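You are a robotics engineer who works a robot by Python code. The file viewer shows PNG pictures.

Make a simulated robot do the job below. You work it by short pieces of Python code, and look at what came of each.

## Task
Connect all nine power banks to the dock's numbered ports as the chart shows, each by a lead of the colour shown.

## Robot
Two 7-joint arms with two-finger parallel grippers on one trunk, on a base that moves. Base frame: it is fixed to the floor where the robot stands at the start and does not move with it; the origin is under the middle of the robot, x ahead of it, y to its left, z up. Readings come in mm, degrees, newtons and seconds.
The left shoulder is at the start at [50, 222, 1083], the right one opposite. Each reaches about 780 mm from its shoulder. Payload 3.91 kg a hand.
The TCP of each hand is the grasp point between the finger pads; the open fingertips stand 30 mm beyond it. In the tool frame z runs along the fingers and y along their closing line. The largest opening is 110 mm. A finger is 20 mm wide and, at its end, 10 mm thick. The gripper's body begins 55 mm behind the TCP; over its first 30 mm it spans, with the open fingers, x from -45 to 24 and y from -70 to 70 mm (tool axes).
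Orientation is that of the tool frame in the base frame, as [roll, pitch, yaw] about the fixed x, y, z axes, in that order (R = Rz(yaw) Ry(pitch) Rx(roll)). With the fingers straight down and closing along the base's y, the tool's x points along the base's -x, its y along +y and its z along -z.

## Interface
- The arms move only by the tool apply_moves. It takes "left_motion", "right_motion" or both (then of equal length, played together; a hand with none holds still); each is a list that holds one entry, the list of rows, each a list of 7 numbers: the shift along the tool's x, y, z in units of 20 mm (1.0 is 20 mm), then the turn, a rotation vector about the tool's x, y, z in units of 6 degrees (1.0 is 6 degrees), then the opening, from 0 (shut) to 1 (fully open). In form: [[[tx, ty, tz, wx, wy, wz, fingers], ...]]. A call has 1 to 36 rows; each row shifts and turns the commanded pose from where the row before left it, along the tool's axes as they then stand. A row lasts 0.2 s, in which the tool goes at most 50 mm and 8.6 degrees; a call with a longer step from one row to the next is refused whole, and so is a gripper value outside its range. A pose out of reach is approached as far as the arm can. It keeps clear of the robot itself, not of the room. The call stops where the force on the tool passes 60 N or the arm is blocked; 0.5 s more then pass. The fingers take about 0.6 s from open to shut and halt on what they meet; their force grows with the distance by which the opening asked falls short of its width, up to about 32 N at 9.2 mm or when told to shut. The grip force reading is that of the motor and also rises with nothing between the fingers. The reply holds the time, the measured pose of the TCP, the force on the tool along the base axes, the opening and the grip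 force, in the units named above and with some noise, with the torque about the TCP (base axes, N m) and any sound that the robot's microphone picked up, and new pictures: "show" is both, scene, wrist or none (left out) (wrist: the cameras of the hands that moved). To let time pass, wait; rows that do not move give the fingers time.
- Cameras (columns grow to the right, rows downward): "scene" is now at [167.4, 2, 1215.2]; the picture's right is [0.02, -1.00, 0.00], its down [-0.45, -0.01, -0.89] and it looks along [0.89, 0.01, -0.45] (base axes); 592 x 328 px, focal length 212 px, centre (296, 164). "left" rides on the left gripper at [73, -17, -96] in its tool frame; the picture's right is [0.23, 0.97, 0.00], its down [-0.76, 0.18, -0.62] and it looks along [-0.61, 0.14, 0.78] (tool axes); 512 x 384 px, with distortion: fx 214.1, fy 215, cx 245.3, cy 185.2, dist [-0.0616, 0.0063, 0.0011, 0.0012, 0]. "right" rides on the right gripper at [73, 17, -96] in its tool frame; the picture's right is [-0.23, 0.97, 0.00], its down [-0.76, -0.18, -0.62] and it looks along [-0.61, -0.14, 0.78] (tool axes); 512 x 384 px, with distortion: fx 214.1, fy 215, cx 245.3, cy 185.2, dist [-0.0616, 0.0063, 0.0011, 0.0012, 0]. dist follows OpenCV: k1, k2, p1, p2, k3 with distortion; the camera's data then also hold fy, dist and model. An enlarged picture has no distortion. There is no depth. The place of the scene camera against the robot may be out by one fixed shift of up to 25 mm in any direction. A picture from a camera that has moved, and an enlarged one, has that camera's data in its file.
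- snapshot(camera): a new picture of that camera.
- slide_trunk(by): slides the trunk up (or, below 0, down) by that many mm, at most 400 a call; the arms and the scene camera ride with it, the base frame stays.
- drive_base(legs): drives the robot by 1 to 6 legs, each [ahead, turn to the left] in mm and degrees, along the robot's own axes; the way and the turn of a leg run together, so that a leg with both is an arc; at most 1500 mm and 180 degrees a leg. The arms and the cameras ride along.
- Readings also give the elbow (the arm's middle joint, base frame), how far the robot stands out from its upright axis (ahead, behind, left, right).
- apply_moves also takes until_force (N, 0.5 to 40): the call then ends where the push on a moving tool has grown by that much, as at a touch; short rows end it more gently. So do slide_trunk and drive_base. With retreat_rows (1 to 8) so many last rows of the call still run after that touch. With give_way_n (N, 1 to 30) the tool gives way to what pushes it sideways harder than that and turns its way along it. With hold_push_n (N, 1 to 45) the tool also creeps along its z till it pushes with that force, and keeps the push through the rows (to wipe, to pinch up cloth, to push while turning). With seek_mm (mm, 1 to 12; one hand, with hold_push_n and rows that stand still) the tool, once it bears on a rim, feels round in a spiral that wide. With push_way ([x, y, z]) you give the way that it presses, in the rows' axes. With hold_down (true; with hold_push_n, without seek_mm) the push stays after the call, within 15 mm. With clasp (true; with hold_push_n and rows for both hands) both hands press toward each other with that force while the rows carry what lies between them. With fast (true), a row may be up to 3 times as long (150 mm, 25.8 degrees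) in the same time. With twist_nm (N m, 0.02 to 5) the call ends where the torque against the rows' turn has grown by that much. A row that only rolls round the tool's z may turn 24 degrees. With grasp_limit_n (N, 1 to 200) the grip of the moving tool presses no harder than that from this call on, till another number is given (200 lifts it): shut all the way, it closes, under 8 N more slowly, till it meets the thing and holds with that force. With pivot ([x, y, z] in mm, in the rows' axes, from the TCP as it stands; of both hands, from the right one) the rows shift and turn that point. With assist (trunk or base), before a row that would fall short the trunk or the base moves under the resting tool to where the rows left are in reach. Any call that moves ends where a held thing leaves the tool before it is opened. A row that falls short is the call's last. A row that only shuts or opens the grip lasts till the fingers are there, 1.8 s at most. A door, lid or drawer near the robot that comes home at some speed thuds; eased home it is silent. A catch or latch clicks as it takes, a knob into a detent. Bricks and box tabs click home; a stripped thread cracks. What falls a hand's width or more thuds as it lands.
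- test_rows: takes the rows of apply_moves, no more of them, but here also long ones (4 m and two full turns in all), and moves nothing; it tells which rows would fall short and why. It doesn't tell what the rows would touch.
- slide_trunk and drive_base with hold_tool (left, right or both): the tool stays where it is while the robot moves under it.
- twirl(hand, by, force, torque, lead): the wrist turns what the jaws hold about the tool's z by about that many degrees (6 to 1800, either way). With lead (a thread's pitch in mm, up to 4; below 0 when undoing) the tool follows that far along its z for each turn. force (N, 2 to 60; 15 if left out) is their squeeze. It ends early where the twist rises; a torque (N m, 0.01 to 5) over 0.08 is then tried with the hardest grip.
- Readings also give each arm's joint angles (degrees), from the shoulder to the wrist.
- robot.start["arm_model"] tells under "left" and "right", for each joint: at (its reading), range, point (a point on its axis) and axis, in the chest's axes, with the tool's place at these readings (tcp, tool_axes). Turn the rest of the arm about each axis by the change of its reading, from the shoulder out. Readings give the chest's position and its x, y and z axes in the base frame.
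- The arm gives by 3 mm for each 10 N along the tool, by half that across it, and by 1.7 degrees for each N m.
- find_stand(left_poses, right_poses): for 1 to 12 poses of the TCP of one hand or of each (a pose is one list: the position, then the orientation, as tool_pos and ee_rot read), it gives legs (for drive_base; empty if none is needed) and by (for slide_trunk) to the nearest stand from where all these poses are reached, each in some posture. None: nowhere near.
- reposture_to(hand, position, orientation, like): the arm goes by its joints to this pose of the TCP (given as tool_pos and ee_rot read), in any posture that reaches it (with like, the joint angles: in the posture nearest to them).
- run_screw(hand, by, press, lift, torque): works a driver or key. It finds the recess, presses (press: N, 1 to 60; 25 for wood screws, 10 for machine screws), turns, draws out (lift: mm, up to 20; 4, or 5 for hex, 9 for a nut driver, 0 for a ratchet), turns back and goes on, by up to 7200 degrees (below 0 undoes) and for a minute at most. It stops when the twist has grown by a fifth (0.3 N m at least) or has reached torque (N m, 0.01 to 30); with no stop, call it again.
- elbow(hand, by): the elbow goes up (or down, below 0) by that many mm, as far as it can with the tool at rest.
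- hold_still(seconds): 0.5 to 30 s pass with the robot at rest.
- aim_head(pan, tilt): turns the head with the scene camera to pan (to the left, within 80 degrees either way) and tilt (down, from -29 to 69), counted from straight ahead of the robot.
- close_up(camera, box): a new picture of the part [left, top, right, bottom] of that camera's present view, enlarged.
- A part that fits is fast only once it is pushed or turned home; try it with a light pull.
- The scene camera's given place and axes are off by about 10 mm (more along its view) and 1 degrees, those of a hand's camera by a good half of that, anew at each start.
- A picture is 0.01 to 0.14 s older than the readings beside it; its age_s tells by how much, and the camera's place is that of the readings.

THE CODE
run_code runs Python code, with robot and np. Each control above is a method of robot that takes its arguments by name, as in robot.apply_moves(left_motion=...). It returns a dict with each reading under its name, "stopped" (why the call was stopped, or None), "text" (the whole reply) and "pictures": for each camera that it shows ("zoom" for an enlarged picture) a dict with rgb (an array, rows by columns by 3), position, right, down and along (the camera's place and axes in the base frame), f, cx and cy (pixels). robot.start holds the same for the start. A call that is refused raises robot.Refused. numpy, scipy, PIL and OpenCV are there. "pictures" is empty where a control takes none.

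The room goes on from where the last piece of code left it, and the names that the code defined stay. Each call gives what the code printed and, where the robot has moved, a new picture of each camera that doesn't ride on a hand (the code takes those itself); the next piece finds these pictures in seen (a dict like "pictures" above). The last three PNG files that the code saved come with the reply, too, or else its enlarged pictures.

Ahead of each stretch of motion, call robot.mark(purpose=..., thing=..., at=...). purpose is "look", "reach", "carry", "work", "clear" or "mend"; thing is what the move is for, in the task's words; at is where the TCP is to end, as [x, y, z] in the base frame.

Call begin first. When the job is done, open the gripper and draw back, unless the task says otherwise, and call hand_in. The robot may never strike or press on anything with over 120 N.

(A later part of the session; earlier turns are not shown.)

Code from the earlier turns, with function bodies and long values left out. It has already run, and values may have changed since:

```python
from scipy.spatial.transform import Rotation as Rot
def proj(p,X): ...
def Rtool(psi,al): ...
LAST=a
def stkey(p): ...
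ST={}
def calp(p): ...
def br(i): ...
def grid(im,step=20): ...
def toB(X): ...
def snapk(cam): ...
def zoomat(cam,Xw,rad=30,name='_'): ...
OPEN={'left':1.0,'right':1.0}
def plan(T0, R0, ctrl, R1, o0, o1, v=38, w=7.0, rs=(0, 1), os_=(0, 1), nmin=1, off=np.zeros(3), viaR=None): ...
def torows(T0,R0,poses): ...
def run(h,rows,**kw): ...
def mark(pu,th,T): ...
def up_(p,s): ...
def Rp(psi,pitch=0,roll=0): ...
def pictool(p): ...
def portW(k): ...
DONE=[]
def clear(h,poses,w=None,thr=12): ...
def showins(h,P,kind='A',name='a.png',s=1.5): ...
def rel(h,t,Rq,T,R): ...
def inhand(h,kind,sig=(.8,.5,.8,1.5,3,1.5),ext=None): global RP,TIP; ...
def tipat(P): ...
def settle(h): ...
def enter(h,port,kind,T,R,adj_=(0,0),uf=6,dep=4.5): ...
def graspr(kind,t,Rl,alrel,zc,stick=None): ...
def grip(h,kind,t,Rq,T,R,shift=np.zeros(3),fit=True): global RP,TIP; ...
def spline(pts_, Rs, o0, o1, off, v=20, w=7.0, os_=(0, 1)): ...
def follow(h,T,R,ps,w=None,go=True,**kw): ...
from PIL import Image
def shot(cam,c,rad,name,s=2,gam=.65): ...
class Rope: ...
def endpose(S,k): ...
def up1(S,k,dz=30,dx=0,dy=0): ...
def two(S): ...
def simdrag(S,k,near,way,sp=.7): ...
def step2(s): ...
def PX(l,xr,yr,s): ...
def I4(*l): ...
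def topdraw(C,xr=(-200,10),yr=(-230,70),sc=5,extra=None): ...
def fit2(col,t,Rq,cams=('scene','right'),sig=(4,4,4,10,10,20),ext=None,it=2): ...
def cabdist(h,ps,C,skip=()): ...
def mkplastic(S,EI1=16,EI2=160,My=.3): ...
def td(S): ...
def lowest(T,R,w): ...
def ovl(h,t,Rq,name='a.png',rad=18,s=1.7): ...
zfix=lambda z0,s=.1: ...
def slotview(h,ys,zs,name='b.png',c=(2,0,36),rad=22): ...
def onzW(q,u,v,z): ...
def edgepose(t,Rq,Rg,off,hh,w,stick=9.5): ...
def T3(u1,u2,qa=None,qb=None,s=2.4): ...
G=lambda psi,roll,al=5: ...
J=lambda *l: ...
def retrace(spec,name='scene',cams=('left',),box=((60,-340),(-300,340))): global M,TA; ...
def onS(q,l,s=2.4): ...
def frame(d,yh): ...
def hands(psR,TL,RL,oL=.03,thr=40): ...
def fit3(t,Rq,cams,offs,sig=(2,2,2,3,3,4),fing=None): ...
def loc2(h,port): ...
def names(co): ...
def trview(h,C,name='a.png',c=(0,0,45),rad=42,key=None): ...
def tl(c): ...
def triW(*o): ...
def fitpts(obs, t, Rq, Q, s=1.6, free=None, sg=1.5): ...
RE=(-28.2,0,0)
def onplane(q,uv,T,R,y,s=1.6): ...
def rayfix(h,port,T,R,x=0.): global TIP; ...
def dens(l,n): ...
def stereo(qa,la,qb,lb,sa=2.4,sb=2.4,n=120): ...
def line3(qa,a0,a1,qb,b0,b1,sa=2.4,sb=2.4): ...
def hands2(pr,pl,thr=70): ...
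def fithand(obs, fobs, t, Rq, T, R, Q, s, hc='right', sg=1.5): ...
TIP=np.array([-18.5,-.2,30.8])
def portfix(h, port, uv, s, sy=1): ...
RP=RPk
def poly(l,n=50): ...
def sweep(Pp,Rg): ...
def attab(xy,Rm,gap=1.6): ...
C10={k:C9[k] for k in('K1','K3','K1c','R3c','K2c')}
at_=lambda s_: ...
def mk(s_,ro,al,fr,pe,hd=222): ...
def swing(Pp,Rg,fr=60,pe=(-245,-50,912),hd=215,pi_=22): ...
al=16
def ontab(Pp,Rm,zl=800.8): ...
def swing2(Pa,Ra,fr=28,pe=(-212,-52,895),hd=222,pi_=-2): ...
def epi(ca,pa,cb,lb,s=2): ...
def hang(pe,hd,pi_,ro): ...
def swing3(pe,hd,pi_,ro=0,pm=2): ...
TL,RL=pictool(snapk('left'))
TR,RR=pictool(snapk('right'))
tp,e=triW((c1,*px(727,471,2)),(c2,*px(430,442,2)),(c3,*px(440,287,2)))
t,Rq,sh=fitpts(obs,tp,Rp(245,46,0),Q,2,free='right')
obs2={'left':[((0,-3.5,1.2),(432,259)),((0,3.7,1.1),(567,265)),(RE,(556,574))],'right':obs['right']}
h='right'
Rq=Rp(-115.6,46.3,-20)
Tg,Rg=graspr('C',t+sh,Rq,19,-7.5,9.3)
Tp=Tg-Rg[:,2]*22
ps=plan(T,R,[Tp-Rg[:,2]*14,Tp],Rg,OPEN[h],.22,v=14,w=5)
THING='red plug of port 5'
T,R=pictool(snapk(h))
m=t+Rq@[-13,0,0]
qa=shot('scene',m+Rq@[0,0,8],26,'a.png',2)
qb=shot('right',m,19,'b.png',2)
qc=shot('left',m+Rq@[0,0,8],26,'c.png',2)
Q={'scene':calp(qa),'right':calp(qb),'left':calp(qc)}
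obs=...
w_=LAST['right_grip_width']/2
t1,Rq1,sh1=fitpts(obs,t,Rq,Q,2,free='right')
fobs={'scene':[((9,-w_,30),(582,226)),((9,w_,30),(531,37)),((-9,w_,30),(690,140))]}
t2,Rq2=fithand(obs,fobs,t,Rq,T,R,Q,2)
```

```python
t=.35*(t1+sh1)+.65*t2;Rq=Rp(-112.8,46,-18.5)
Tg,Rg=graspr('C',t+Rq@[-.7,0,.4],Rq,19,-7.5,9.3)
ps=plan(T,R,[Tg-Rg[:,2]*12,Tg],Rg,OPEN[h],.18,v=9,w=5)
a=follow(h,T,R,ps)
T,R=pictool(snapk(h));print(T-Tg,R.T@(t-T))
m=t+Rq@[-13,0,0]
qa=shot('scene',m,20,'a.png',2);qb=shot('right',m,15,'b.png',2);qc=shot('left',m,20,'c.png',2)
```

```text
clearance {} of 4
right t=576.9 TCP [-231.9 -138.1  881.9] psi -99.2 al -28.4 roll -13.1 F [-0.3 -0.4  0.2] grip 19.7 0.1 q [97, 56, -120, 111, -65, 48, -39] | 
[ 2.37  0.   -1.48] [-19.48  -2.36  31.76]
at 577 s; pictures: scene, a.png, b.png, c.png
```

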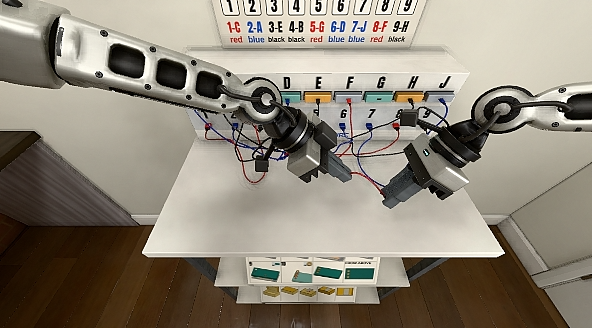

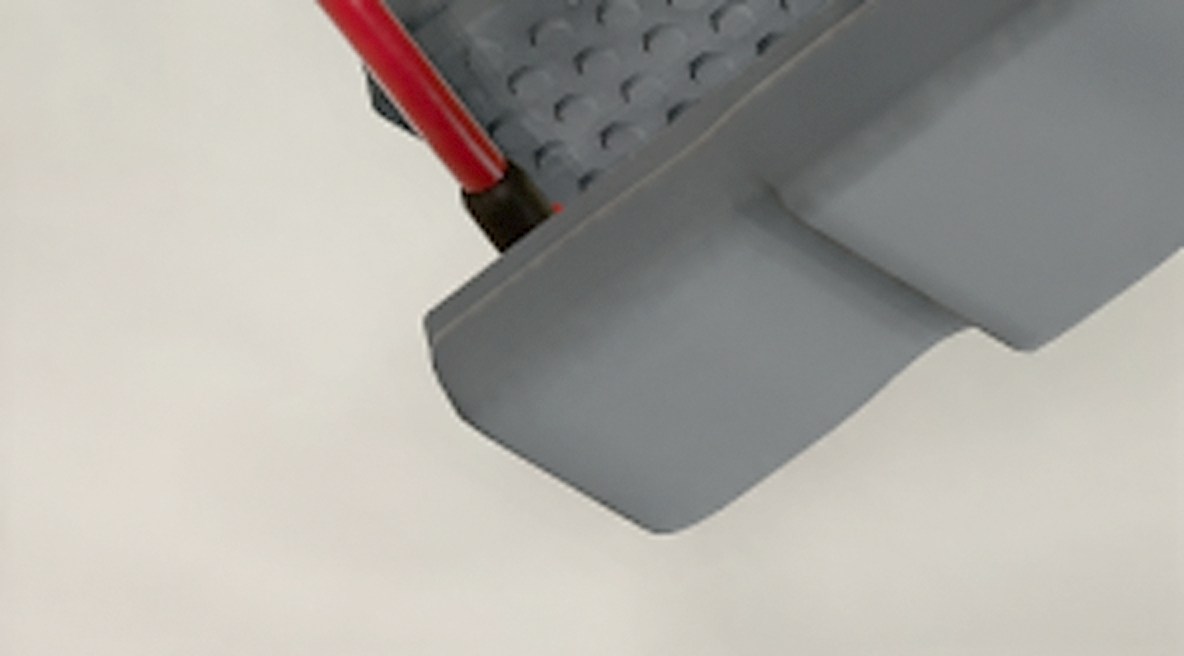

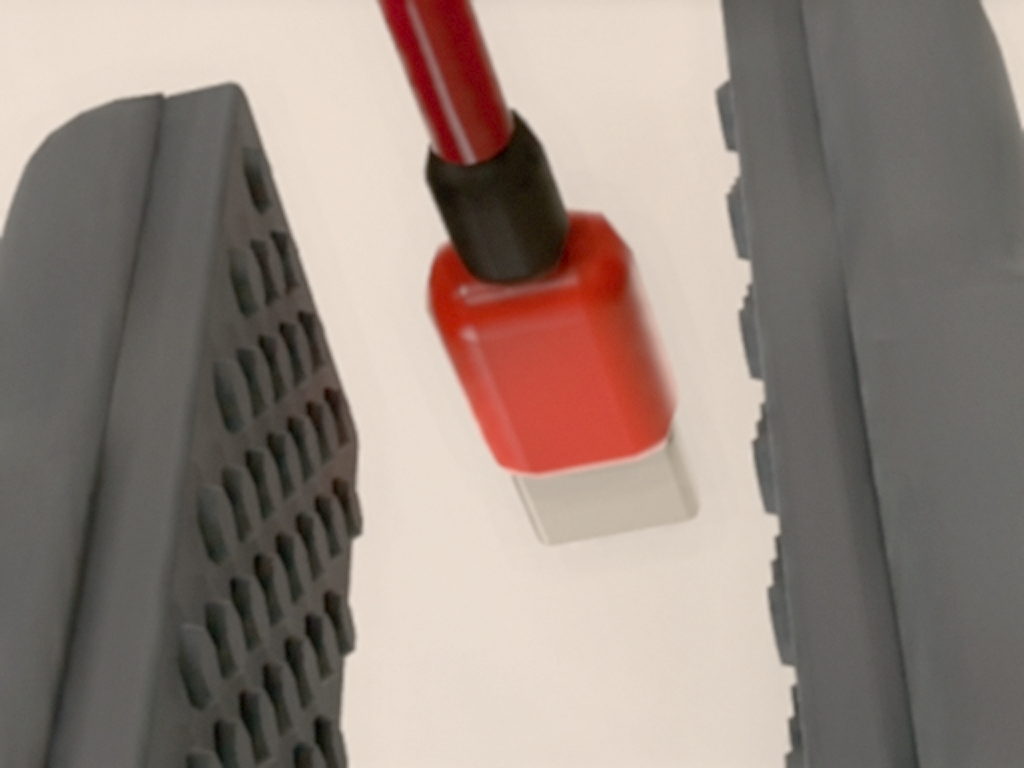

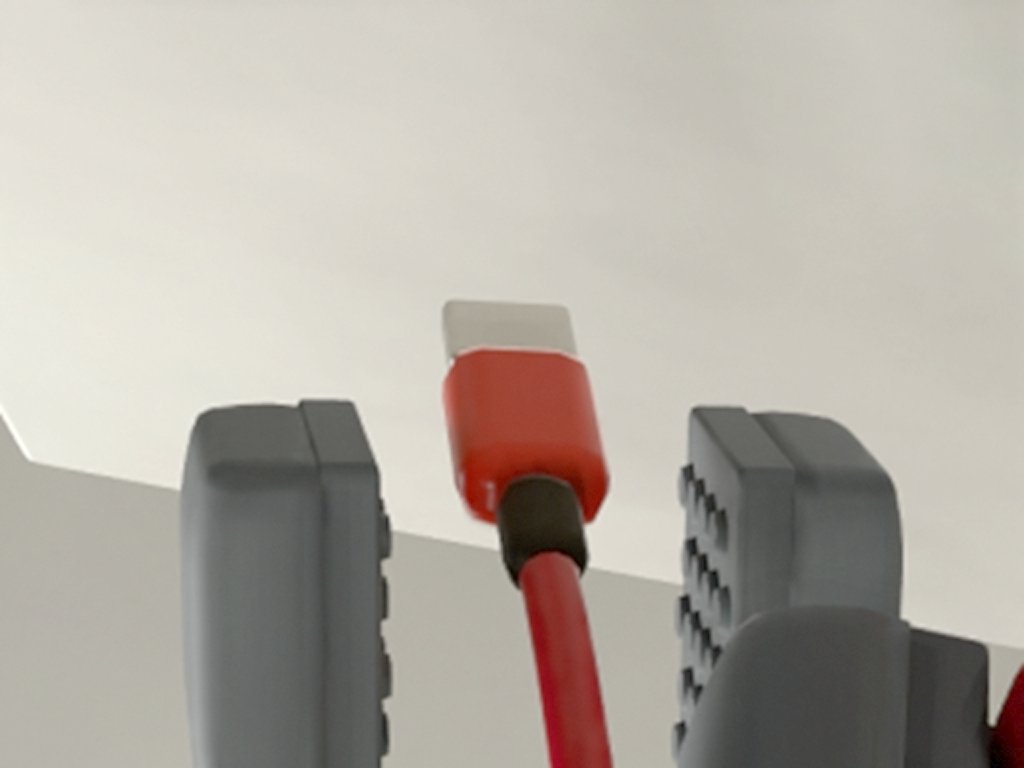

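```python
Q={'scene':calp(qa),'right':calp(qb),'left':calp(qc)}
w_=LAST['right_grip_width']/2+1
obs={'left':[((0,-3.7,1.1),(449,300)),((0,3.7,1.1),(567,306)),(RE,(548,574))],
 'right':[((0,-3.8,1.0),(544,545)),((0,3.8,1.0),(697,516)),(RE,(470,141))]}
fobs={'left':[((-9.4,-w_,30),(351,401)),((9.4,-w_,30),(375,463)),((-9.4,w_,30),(691,408)),((9.4,w_,30),(738,470))]}
t2,Rq2=fithand(obs,fobs,t,Rq,T,R,Q,2,sg=3);print(R.T@(t2-T));rel(h,t2,Rq2,T,R)
obs={'scene':[(RE,(485,174))],'right':obs['right']}
fobs={'scene':[((9.4,-w_,30),(424,318)),((9.4,w_,30),(373,108))]}
t3,Rq3=fithand(obs,fobs,t,Rq,T,R,Q,2,sg=3);print(R.T@(t3-T));rel(h,t3,Rq3,T,R)
```

```text
tip [-240.86 -139.22  846.18] [-112.6    48.49  -17.4 ] shift [ 1.1   0.99 -3.45] res px [-1.1  5.6 -2.2  5.6 -2.  -8.   0.8 -4.8 -0.6 -4.8  3.   6.  -1.8 -1.7 -1.1  1.   3.2 -2.1  4.9  0.1]
[-19.44  -0.04  34.4 ]
low corner in plug frame [-29.     0.55  -6.68] front corner [-10.39   0.28   0.64] low z 860.1 rel [ -0.83 -21.48  -1.17]
tip [-238.95 -139.66  844.19] [-111.34   46.44  -16.2 ] shift [-0.37  1.1   0.24] res px [ 0.4  0.1  0.3 -0.  -0.3  0.   0.  -0.3 -0.4  1.4 -0.  -1.6]
[-18.83   0.05  32.71]
low corner in plug frame [-28.1    0.49  -6.95] front corner [-9.23  0.17 -0.35] low z 860.1 rel [ -0.94 -19.27  -1.49]
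at 577 s; pictures: none, as the robot has not moved
```

```python
t=(t2+t3)/2;Rq=R@Rtool(0,20).T
T,R=grip(h,'C',t,Rq,T,R,shift=Rq@[.3,0,-.7],fit=False)
print(TIP,Rot.from_matrix(RP).as_euler('ZYX',degrees=True))
m=t+Rq@[-13,0,0]
qa=shot('scene',m,20,'a.png',2);qb=shot('right',m,15,'b.png',2);qc=shot('left',m,20,'c.png',2)
```

```text
right t=577.6 TCP [-232.  -138.2  881.8] psi -99.2 al -28.4 roll -13.1 F [-0.9 -0.  -1.6] grip 8.4 32.6 q [97, 56, -120, 111, -65, 48, -39] | 
[-19.09   0.    32.8 ] [180. -20. 180.]
at 578 s; pictures: scene, a.png, b.png, c.png
```

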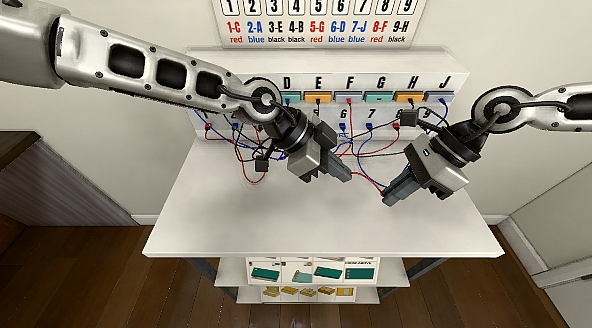

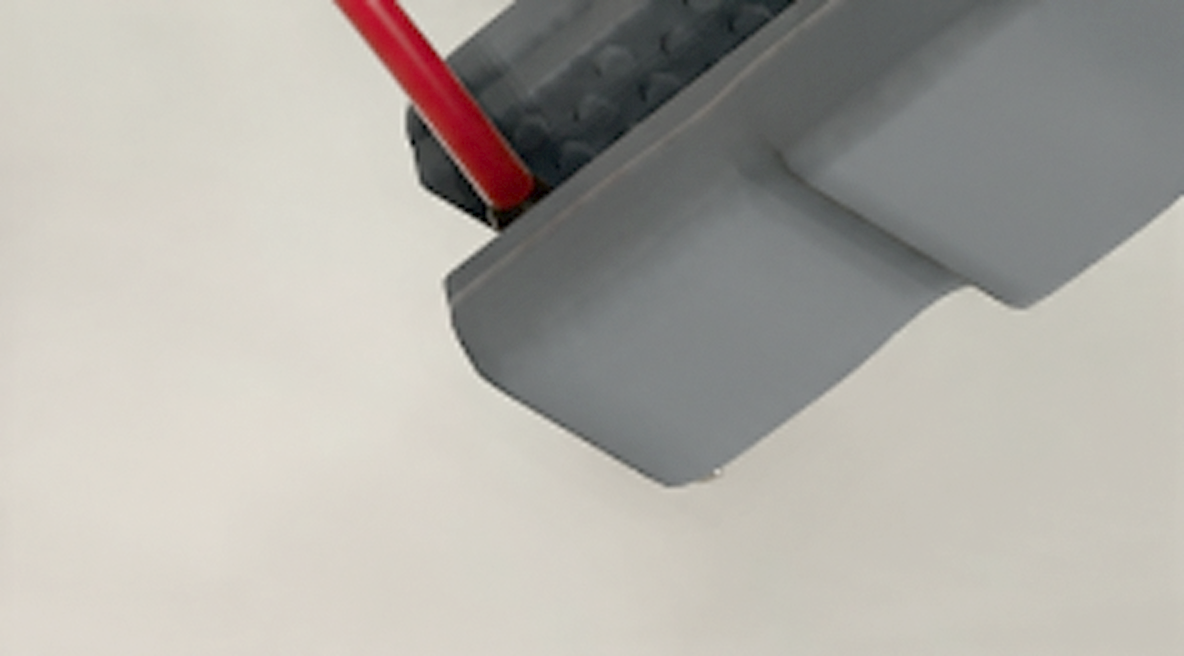

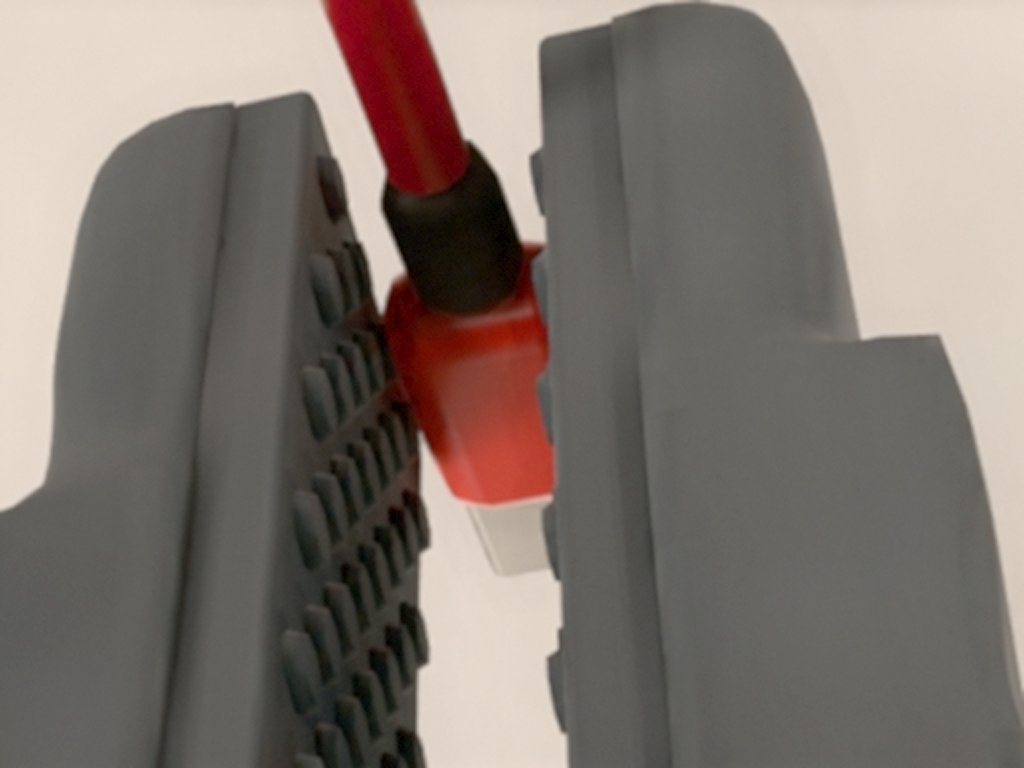

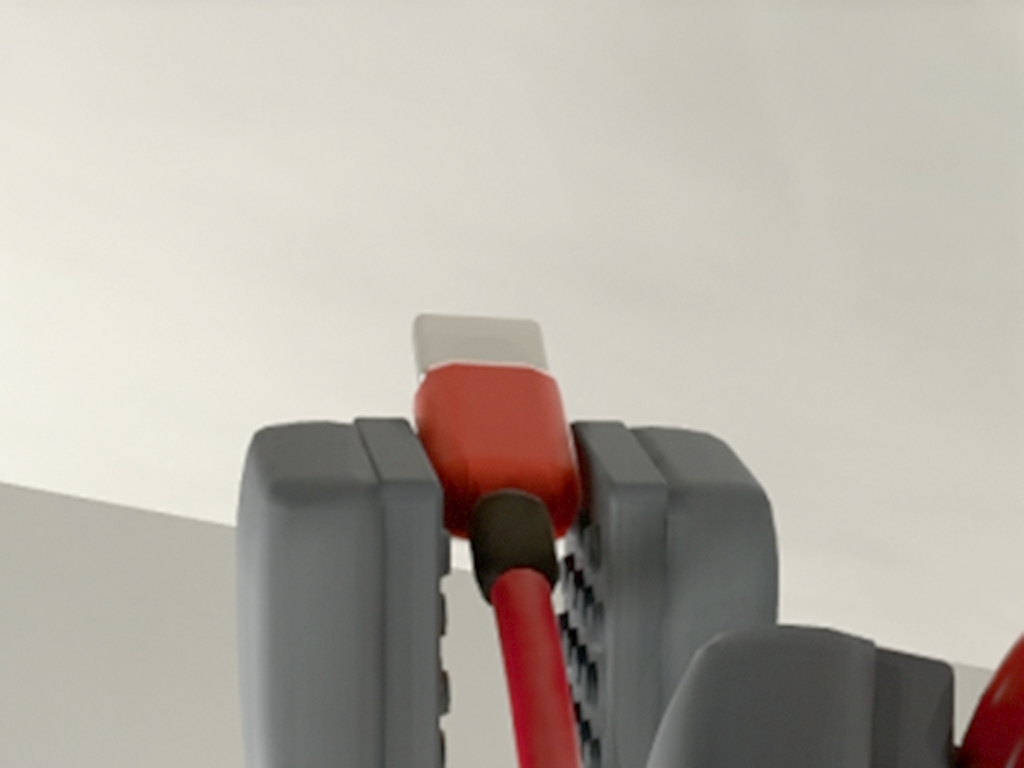

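```python
Q={'scene':calp(qa),'right':calp(qb),'left':calp(qc)}
w_=LAST['right_grip_width']/2+1
obs={'left':[((0,-3.7,1.1),(419,314)),((0,3.7,1.1),(540,321)),(RE,(518,591))],
 'right':[((0,-3.8,1.0),(499,576)),(RE,(426,172))],'scene':[((0,-3.5,1.2),(721,474)),(RE,(516,195))]}
fobs={'left':[((-9.4,-w_,30),(408,419)),((9.4,-w_,30),(441,485)),((-9.4,w_,30),(573,423)),((9.4,w_,30),(612,485))],'scene':[((9.4,-w_,30),(445,281)),((9.4,w_,30),(421,186))]}
for cs in [('left',),('scene',)]:
    t2,Rq2=fithand({k:obs[k] for k in cs+('right',)},{k:fobs[k] for k in cs},t,Rq,T,R,Q,2,sg=3);print(R.T@(t2-T));rel(h,t2,Rq2,T,R)
TIP0,RP0=TIP.copy(),RP.copy()
T,R=inhand(h,'C');print(TIP)
q1=shot('scene',(-150,-60,880),130,'b.png',2)
p=snapk('left');Image.fromarray(br(up_(p,2))).save('c.png')
```

```text
tip [-240.06 -135.66  846.78] [-113.2    49.52  -25.42] shift [ 0.55 -1.88 -4.32] res px [ 0.2  7.2 -1.4 -0.  -0.8 -5.3  0.3 -6.2  1.   4.2 -1.5 -1.1 -1.7 -0.1  1.1 -1.6  4.1  1.2]
[-18.81   0.22  34.88]
low corner in plug frame [-28.47   1.12  -6.48] front corner [-10.01  -0.13   1.11] low z 860.0 rel [ -3.89 -22.31   7.02]
tip [-242.7  -136.2   843.83] [-122.44   50.09  -82.01] shift [ 0.89  0.44 -1.27] res px [ 0.1 -2.6 -0.4  2.2 -1.3 -0.8  0.9  0.9 -0.   1.7  0.2 -1.3]
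[-17.81  -2.29  35.97]
low corner in plug frame [-27.78   5.59  -3.4 ] front corner [-9.76 -0.8   2.47] low z 860.0 rel [-19.52 -17.06  59.83]
fit C tip [-239.28 -138.34  844.02] psi,pitch(down+),roll [-112.67   44.91  -18.52] centre z 853.69 good 10/10 {}
low corner in plug frame [-28.26  -0.19  -5.96] front corner [-9.25 -0.2   0.26] low z 860.0 rel [ -0.05 -18.11  -0.06]
[-18.71   0.21  33.12]
at 578 s; pictures: a.png, b.png, c.png
```

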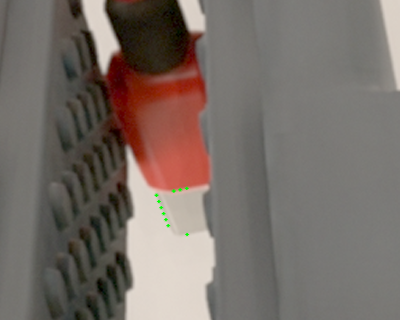

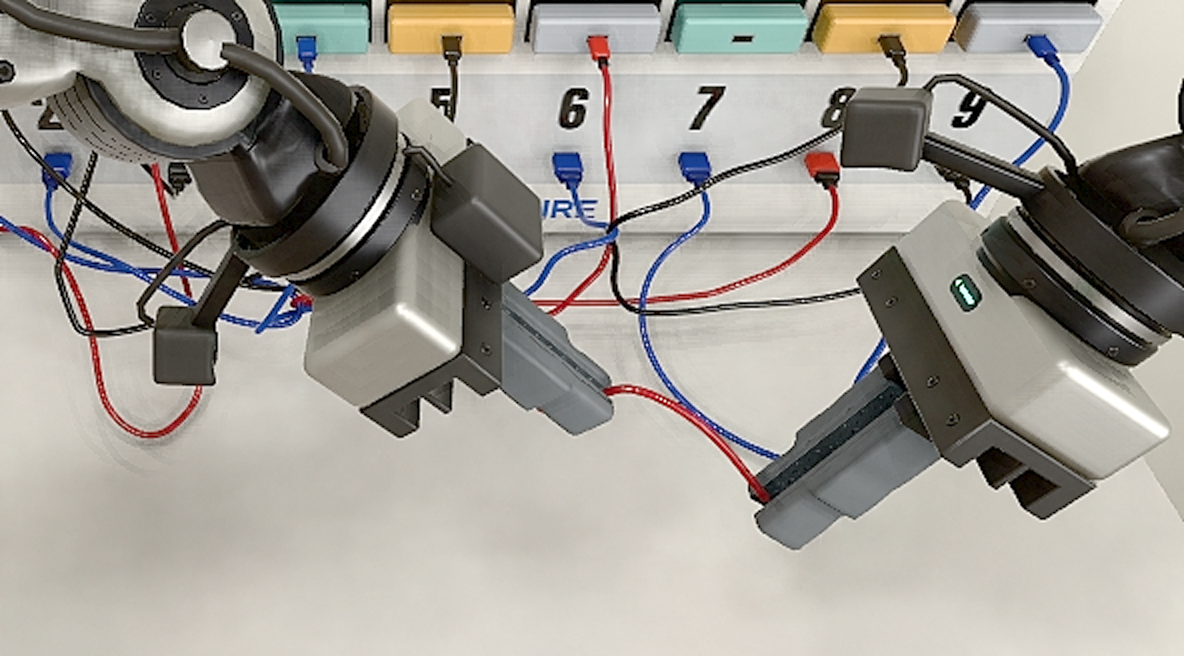

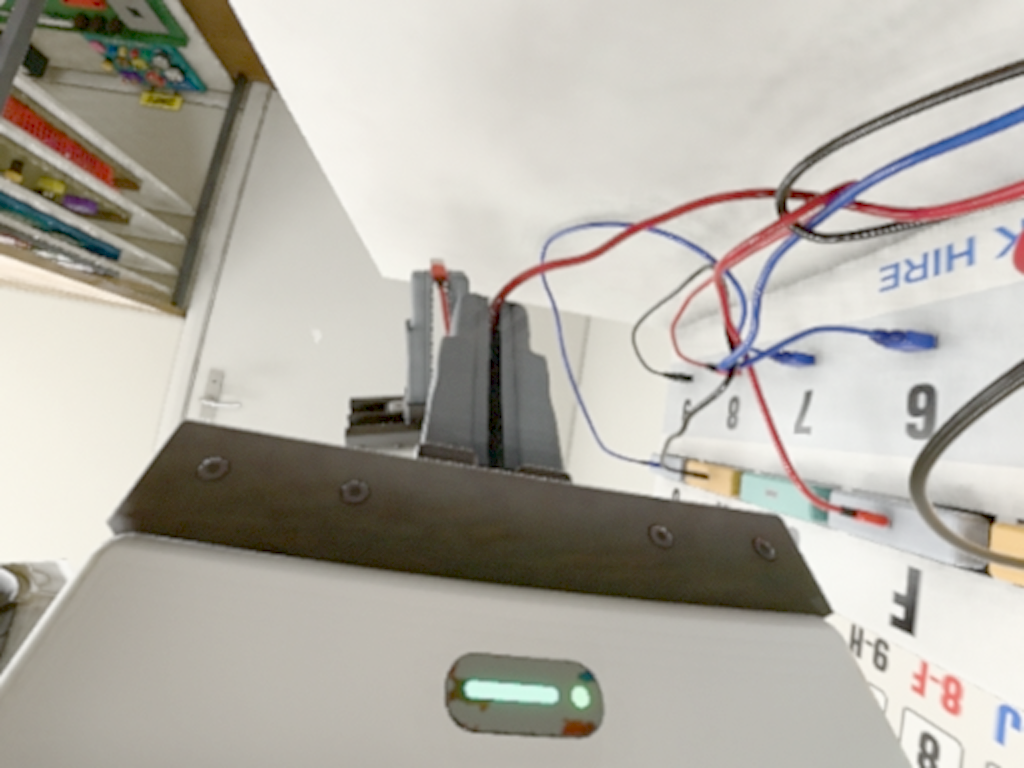

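```python
RP=Rtool(0,20).T
TL,RL=pictool(snapk('left'));z=RL[:,2]
pl=[(TL,RL,.1),(TL-z*5,RL,.2),(TL-z*22,RL,.2)]+spline([TL-z*22,TL-z*60+[-4,0,8],(-235,75,1005)],[RL,RL,Rp(272,-22,0)@Rtool(0,al)],.2,.25,np.zeros(3),v=20,w=5)
P=portW('G');T1,R1=tipat(P+[-8,0,0]);t0=T+R@TIP
pr=[(T,R,0)]*4+spline([t0,(-208,-160,885),(-140,-165,930),(-70,-148,945),P+[-8,0,0]],[R,Rp(278,27,-10)@RP.T,Rp(320,8,-3)@RP.T,Rp(353,1,0)@RP.T,R1],0,0,TIP,v=18,w=7)
print(len(pl),len(pr));hands2(pr,pl);clear('left',pl);cabdist('left',pl,C10);clear('right',pr,9);cabdist('right',pr,C10)
print([int(np.linalg.norm(T_+R_@(TIP+RP@np.array(RE))-[-118,-10,850])) for T_,R_,o in pr])
N=max(len(pl),len(pr));print(robot.test_rows(left_motion=[torows(TL,RL,pl+[pl[-1]]*(N-len(pl)))],right_motion=[torows(T,R,pr+[pr[-1]]*(N-len(pr)))])['text'])
```

```text
9 24
hand gap [72, 76, 87, 92, 89, 92, 99, 107, 112, 102, 94, 90, 88, 89, 91, 97, 108, 117, 127, 138, 146, 150, 155, 159]
clearance {} of 9
cables {}
clearance {} of 24
cables {}
[159, 159, 159, 159, 160, 161, 162, 163, 163, 163, 163, 164, 164, 165, 166, 166, 166, 165, 164, 165, 167, 169, 172, 176]
every row is in reach
at 578 s; pictures: scene
```

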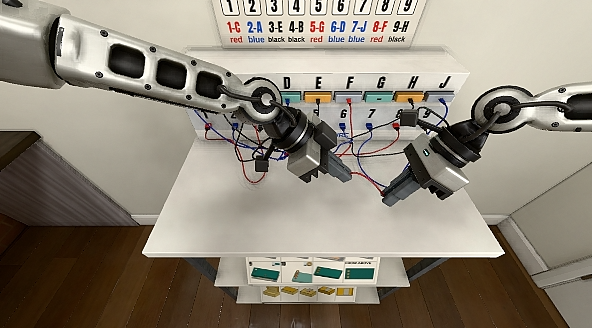

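```python
mark('clear','red lead of port 5',pl[-1][0])
a=follow('left',TL,RL,pl)
q1=shot('scene',(-130,-60,880),130,'b.png',2)
```

```text
clearance {} of 9
left t=580.3 TCP [-233.2   78.  1005.6] psi -87.6 al 38.0 roll -0.5 F [ 0.  -0.4 -1.5] grip 27.4 0.0 q [122, 42, -128, 121, -52, 32, 143] |
at 580 s; pictures: scene, b.png
```

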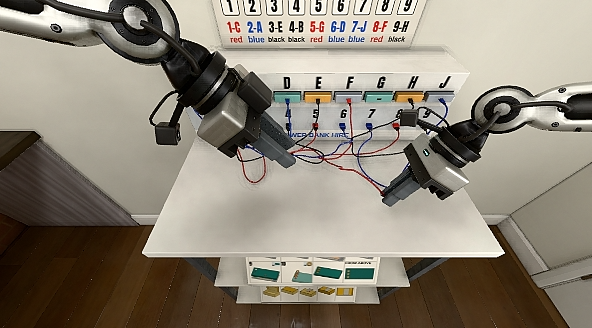

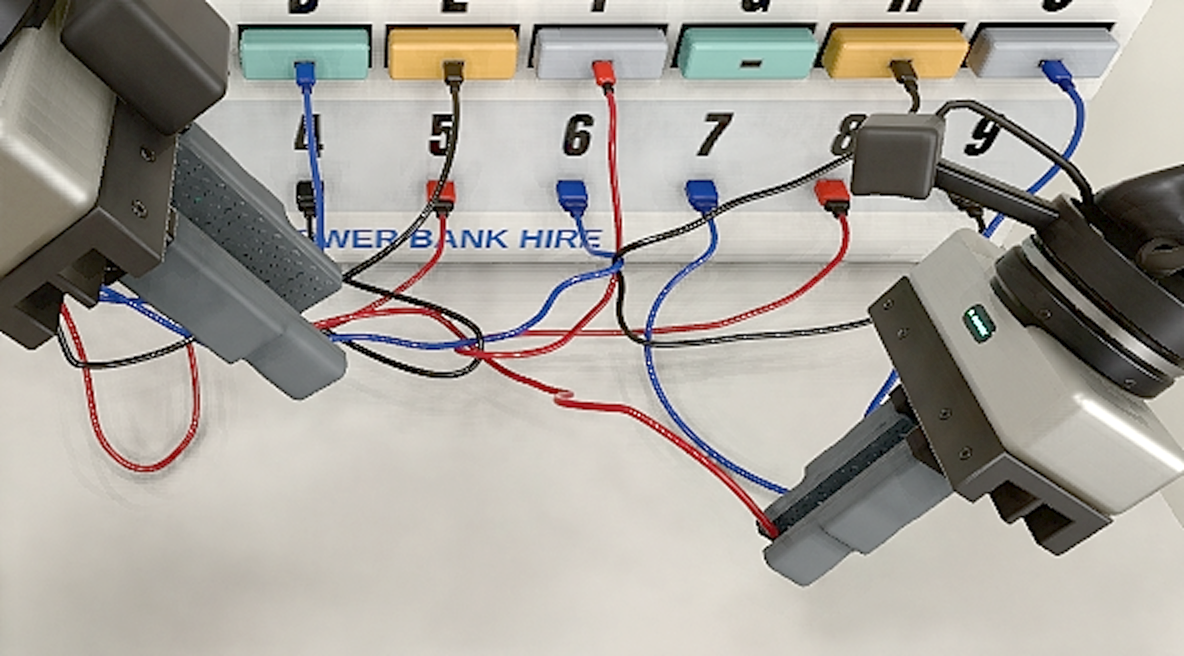

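```python
h='right';T,R=pictool(snapk(h));t0=T+R@TIP
pr=spline([t0,(-208,-160,885),(-140,-165,930),(-70,-148,945),P+[-9,0,0]],[R,Rp(278,27,-10)@RP.T,Rp(320,8,-3)@RP.T,Rp(353,1,0)@RP.T,R1],0,0,TIP,v=18,w=7)
mark('carry',THING+' to bank G',pr[-1][0])
a=follow(h,T,R,pr,9,until_force=4.5);print(a['stopped'])
T,R=loc2(h,'G');print(T+R@TIP-P,Rot.from_matrix(R@RP).as_euler('ZYX',degrees=True))
q1=shot('scene',(-90,-90,900),120,'b.png',2)
showins(h,P,'C','a.png',2)
q3=shot('left',P+[-10,0,0],40,'c.png',2)
```

```text
clearance {} of 20
right t=589.3 TCP [ -54.4 -144.1  968.9] psi 0.2 al 20.4 roll 0.1 F [ 0.4 -0.1 -0.5] grip 8.4 31.8 q [109, 33, -119, 92, -92, 60, -120] | 
None
[-8.66  0.17 -1.74] [ 0.09 -0.41 -0.03]
at 589 s; pictures: scene, b.png, a.png, c.png
```

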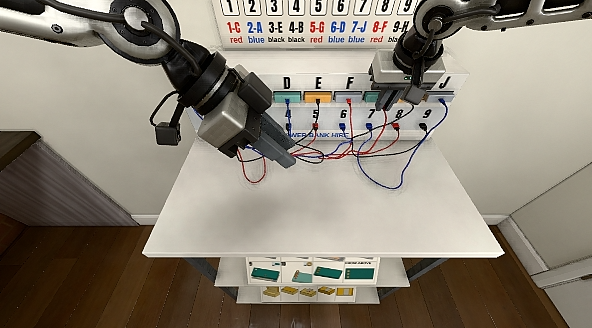

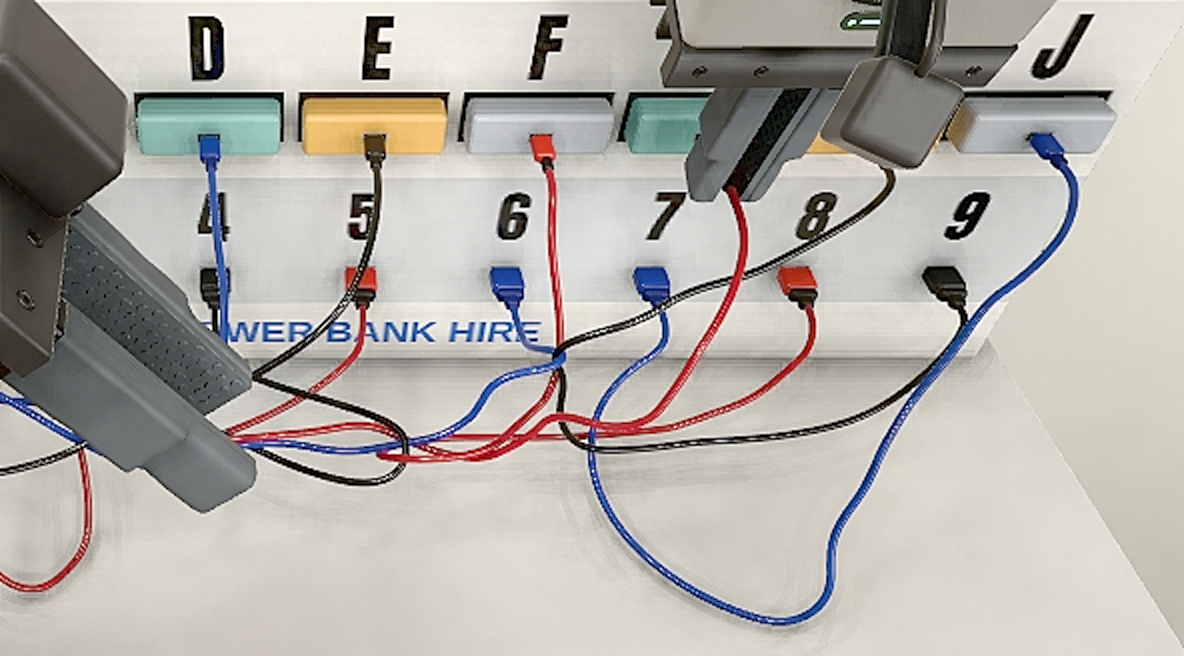

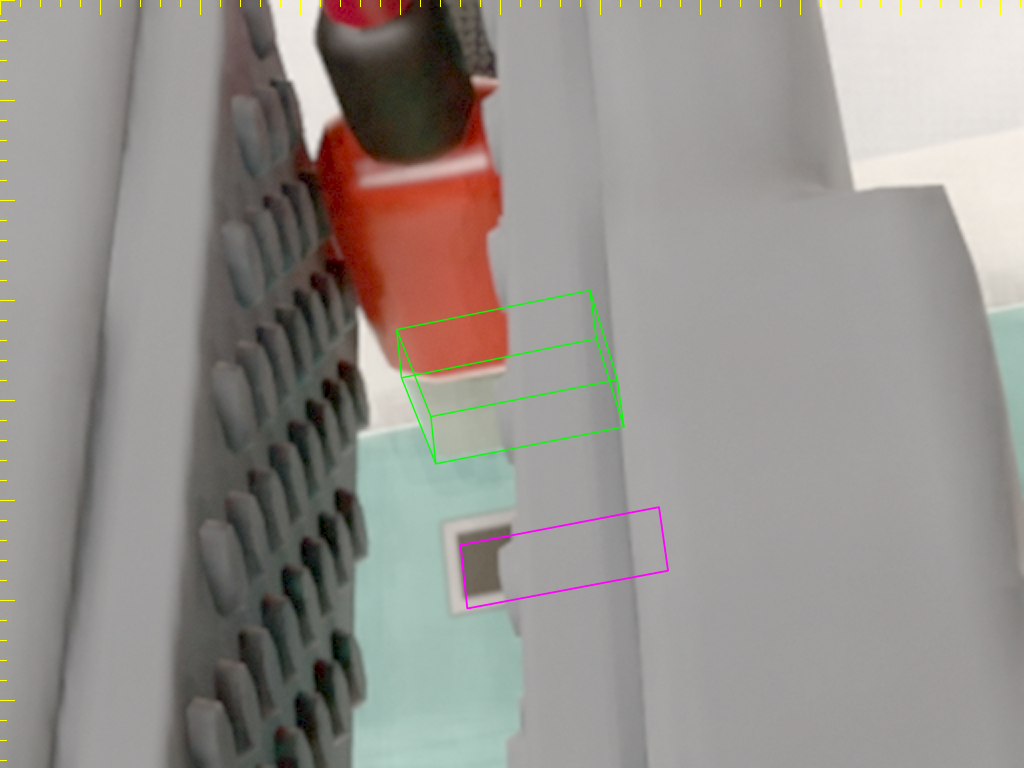

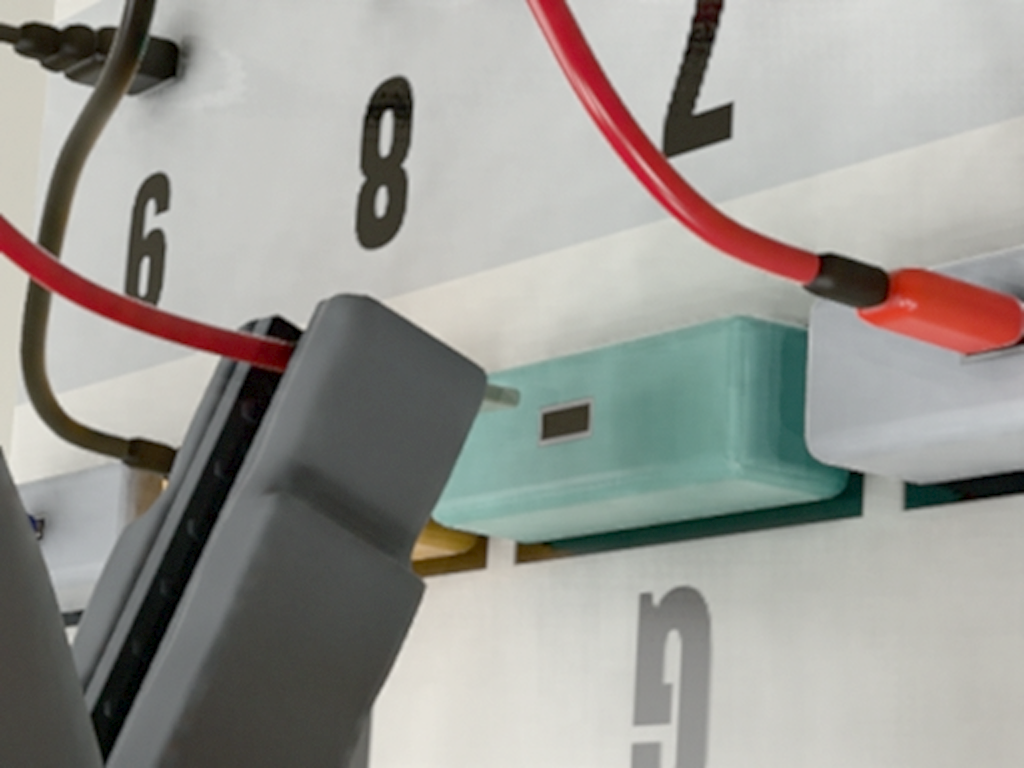

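```python
showins(h,P,'C','a.png',2)
T,R=portfix(h,'G',(463,598),2,-1)
def sideview(name='c.png',s=2):
    p=zoomat('left',P+[-5,0,0],14);q=calp(p);im=br(up_(p,s))
    Image.fromarray(grid(im.copy())).save(name)
    T,R=pictool(snapk(h));t=T+R@TIP;Rq=R@RP
    f=lambda X:((proj(q,toB(X))[0]+.5)*s-.5).round(0)
    print('port corners',[f(P+[0,a,b]) for a in(4.65,-4.65) for b in(-1.75,1.75)],'tip corners',[f(t+Rq@[0,a,b]) for a in(3.8,-3.8) for b in(-1.2,1.2)],'per mm x,y,z',[(proj(q,toB(P+d))[0]-proj(q,toB(P))[0])*s for d in np.eye(3)])
    return q
qs=sideview()
```

```text
port offset [-0.   -0.07 -0.6 ]
tip [-8.66  0.24 -1.14]
port corners [array([613., 360.]), array([610., 410.]), array([528., 379.]), array([525., 428.])] tip corners [array([495., 329.]), array([493., 363.]), array([427., 344.]), array([425., 378.])] per mm x,y,z [array([12.84,  2.76]), array([ 9.19, -1.93]), array([-0.78, 14.17])]
at 589 s; pictures: a.png, c.png
```

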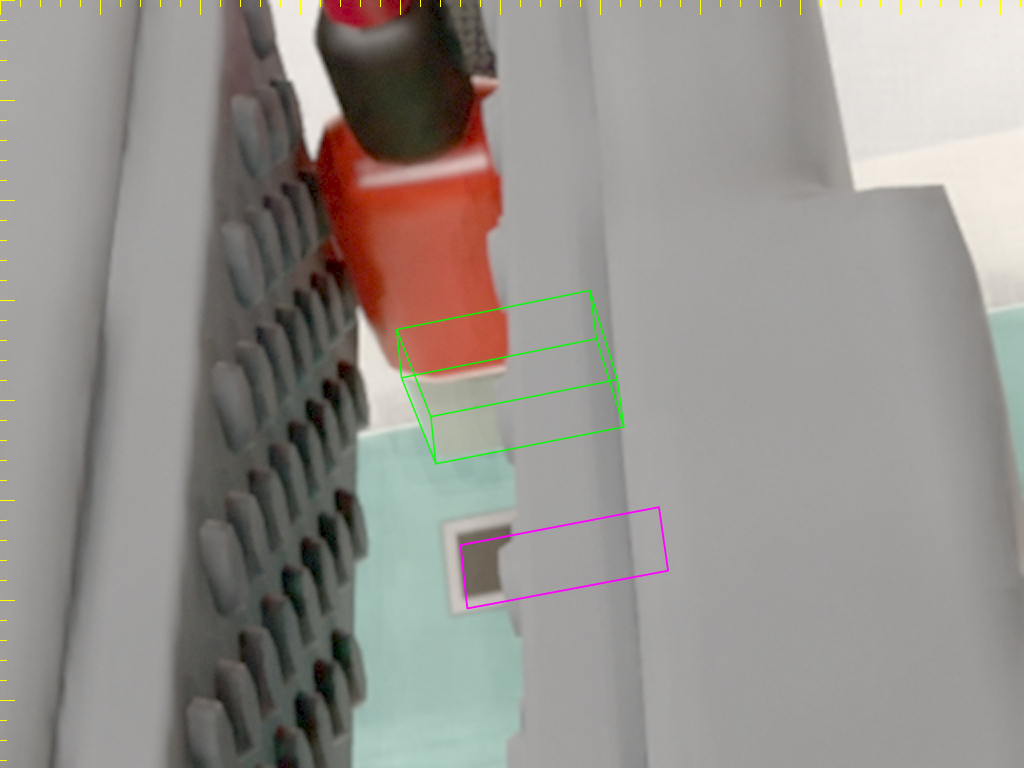

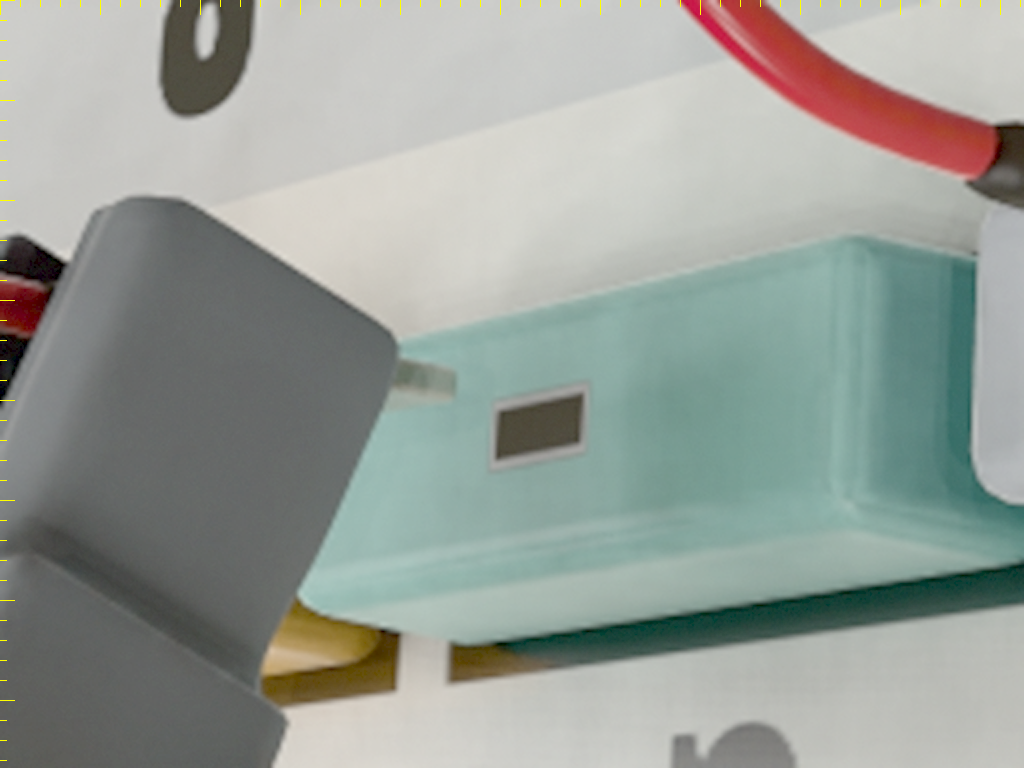

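```python
rayfix(h,'G',T,R,x=-9.5)
T1,R1=tipat(P+[-3,0,.2])
mark('work',THING+' into bank G',T1+[9.5,0,0])
a=run(h,torows(T,R,[((T+T1)/2+[0,0,.2],R1,0),(T1,R1,0)]));settle(h)
T,R=pictool(snapk(h));print(T+R@TIP-P,Rot.from_matrix(R@RP).as_euler('ZYX',degrees=True))
qs=sideview();showins(h,P,'C','a.png',2)
```

```text
along ray -1.025084532979846 tip [-9.5   0.35 -0.57]
right t=590.1 TCP [ -49.  -143.1  970.3] psi 0.0 al 19.9 roll 0.0 F [ 0.1  0.4 -0.8] grip 8.4 31.9 q [108, 32, -118, 89, -91, 61, -122] | 
[-3.17  0.64  0.21] [ 0.08  0.12 -0.02]
port corners [array([611., 360.]), array([609., 410.]), array([526., 379.]), array([523., 428.])] tip corners [array([568., 363.]), array([566., 397.]), array([499., 378.]), array([497., 412.])] per mm x,y,z [array([12.83,  2.76]), array([ 9.19, -1.93]), array([-0.78, 14.16])]
at 590 s; pictures: scene, c.png, a.png
```

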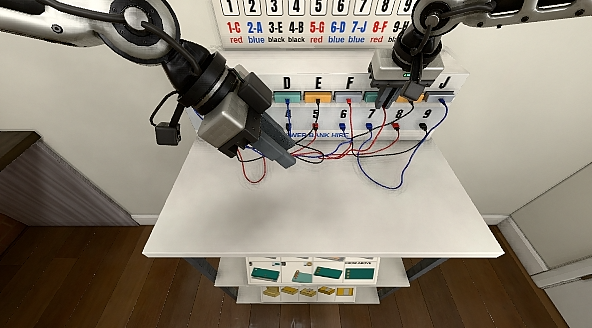

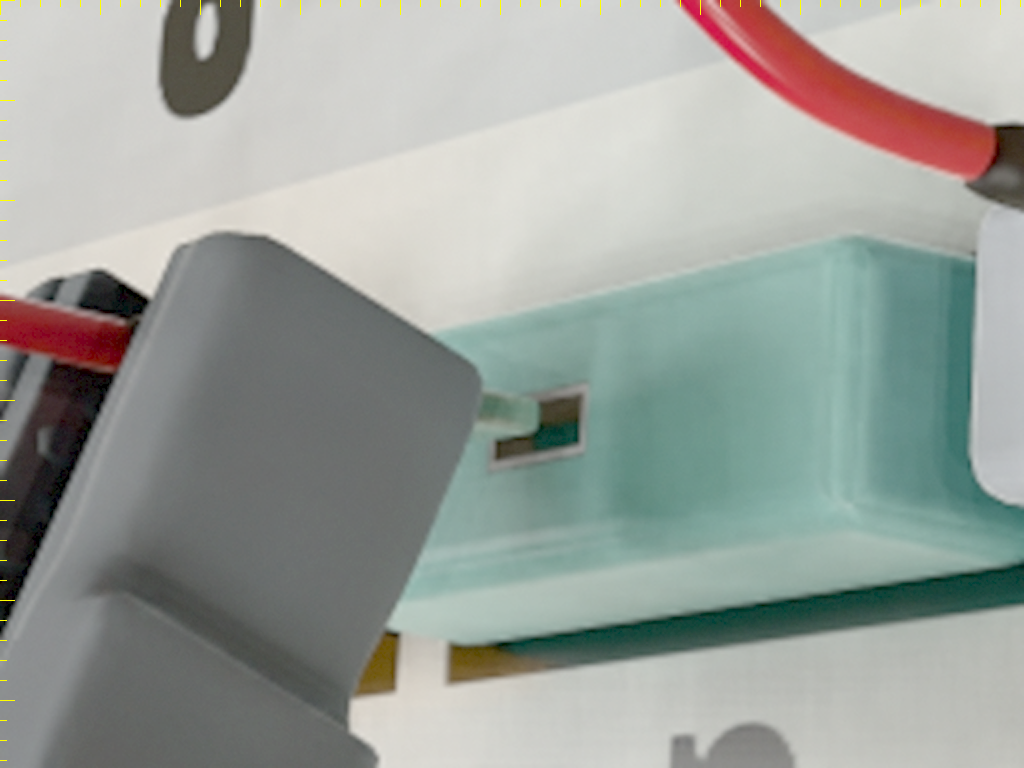

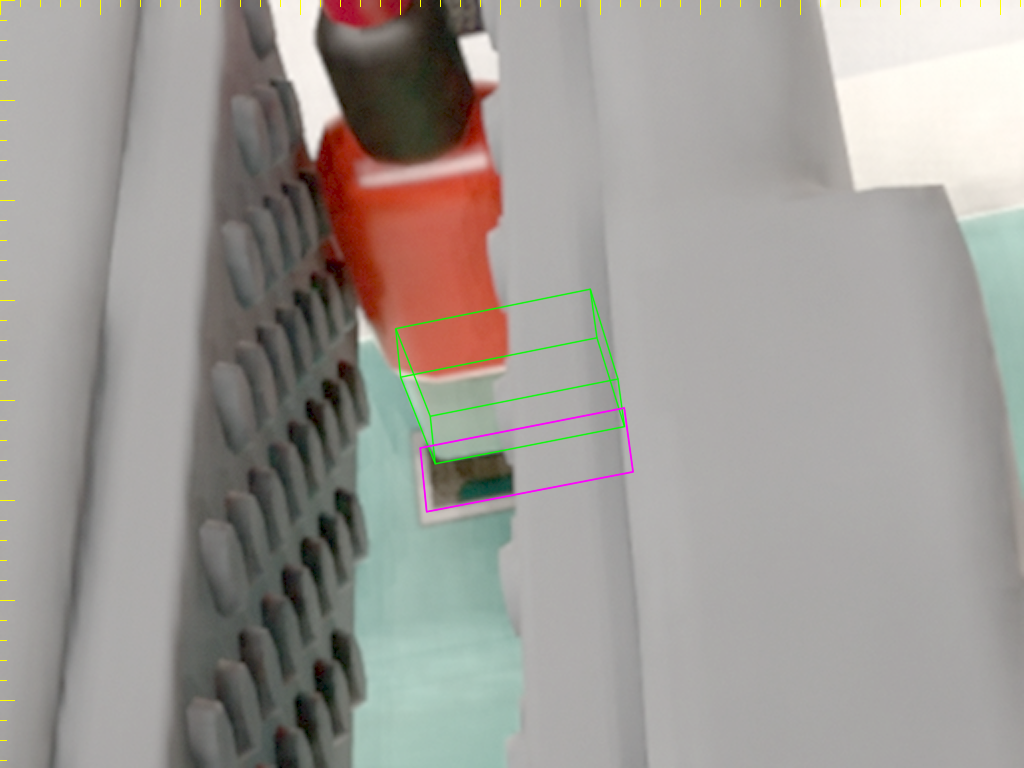

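```python
T,R=portfix(h,'G',(434,508),2,-1)
k0=stkey(snapk(h));stv=ST[k0].copy()
DONE.append('G')
T,R,d_=enter(h,'G','C',T,R,(0,.1),uf=5,dep=4)
qs=sideview()
```

```text
port offset [-0.    0.4  -0.15]
tip [-3.17  0.24  0.36]
right t=591.5 TCP [ -44.2 -143.2  970.4] psi 0.1 al 19.6 roll -0.2 F [ 0.  -1.1 -0.1] grip 8.4 32.4 q [108, 32, -118, 88, -90, 61, -123] | stopped in row 3 (right hand): the force on the tool changed by as muc
tip [-0.39 -0.65  0.01]
port corners [array([611., 360.]), array([608., 410.]), array([526., 379.]), array([523., 428.])] tip corners [array([592., 370.]), array([590., 404.]), array([522., 385.]), array([521., 419.])] per mm x,y,z [array([12.83,  2.76]), array([ 9.18, -1.93]), array([-0.78, 14.16])]
at 591 s; pictures: scene, b.png, c.png
```

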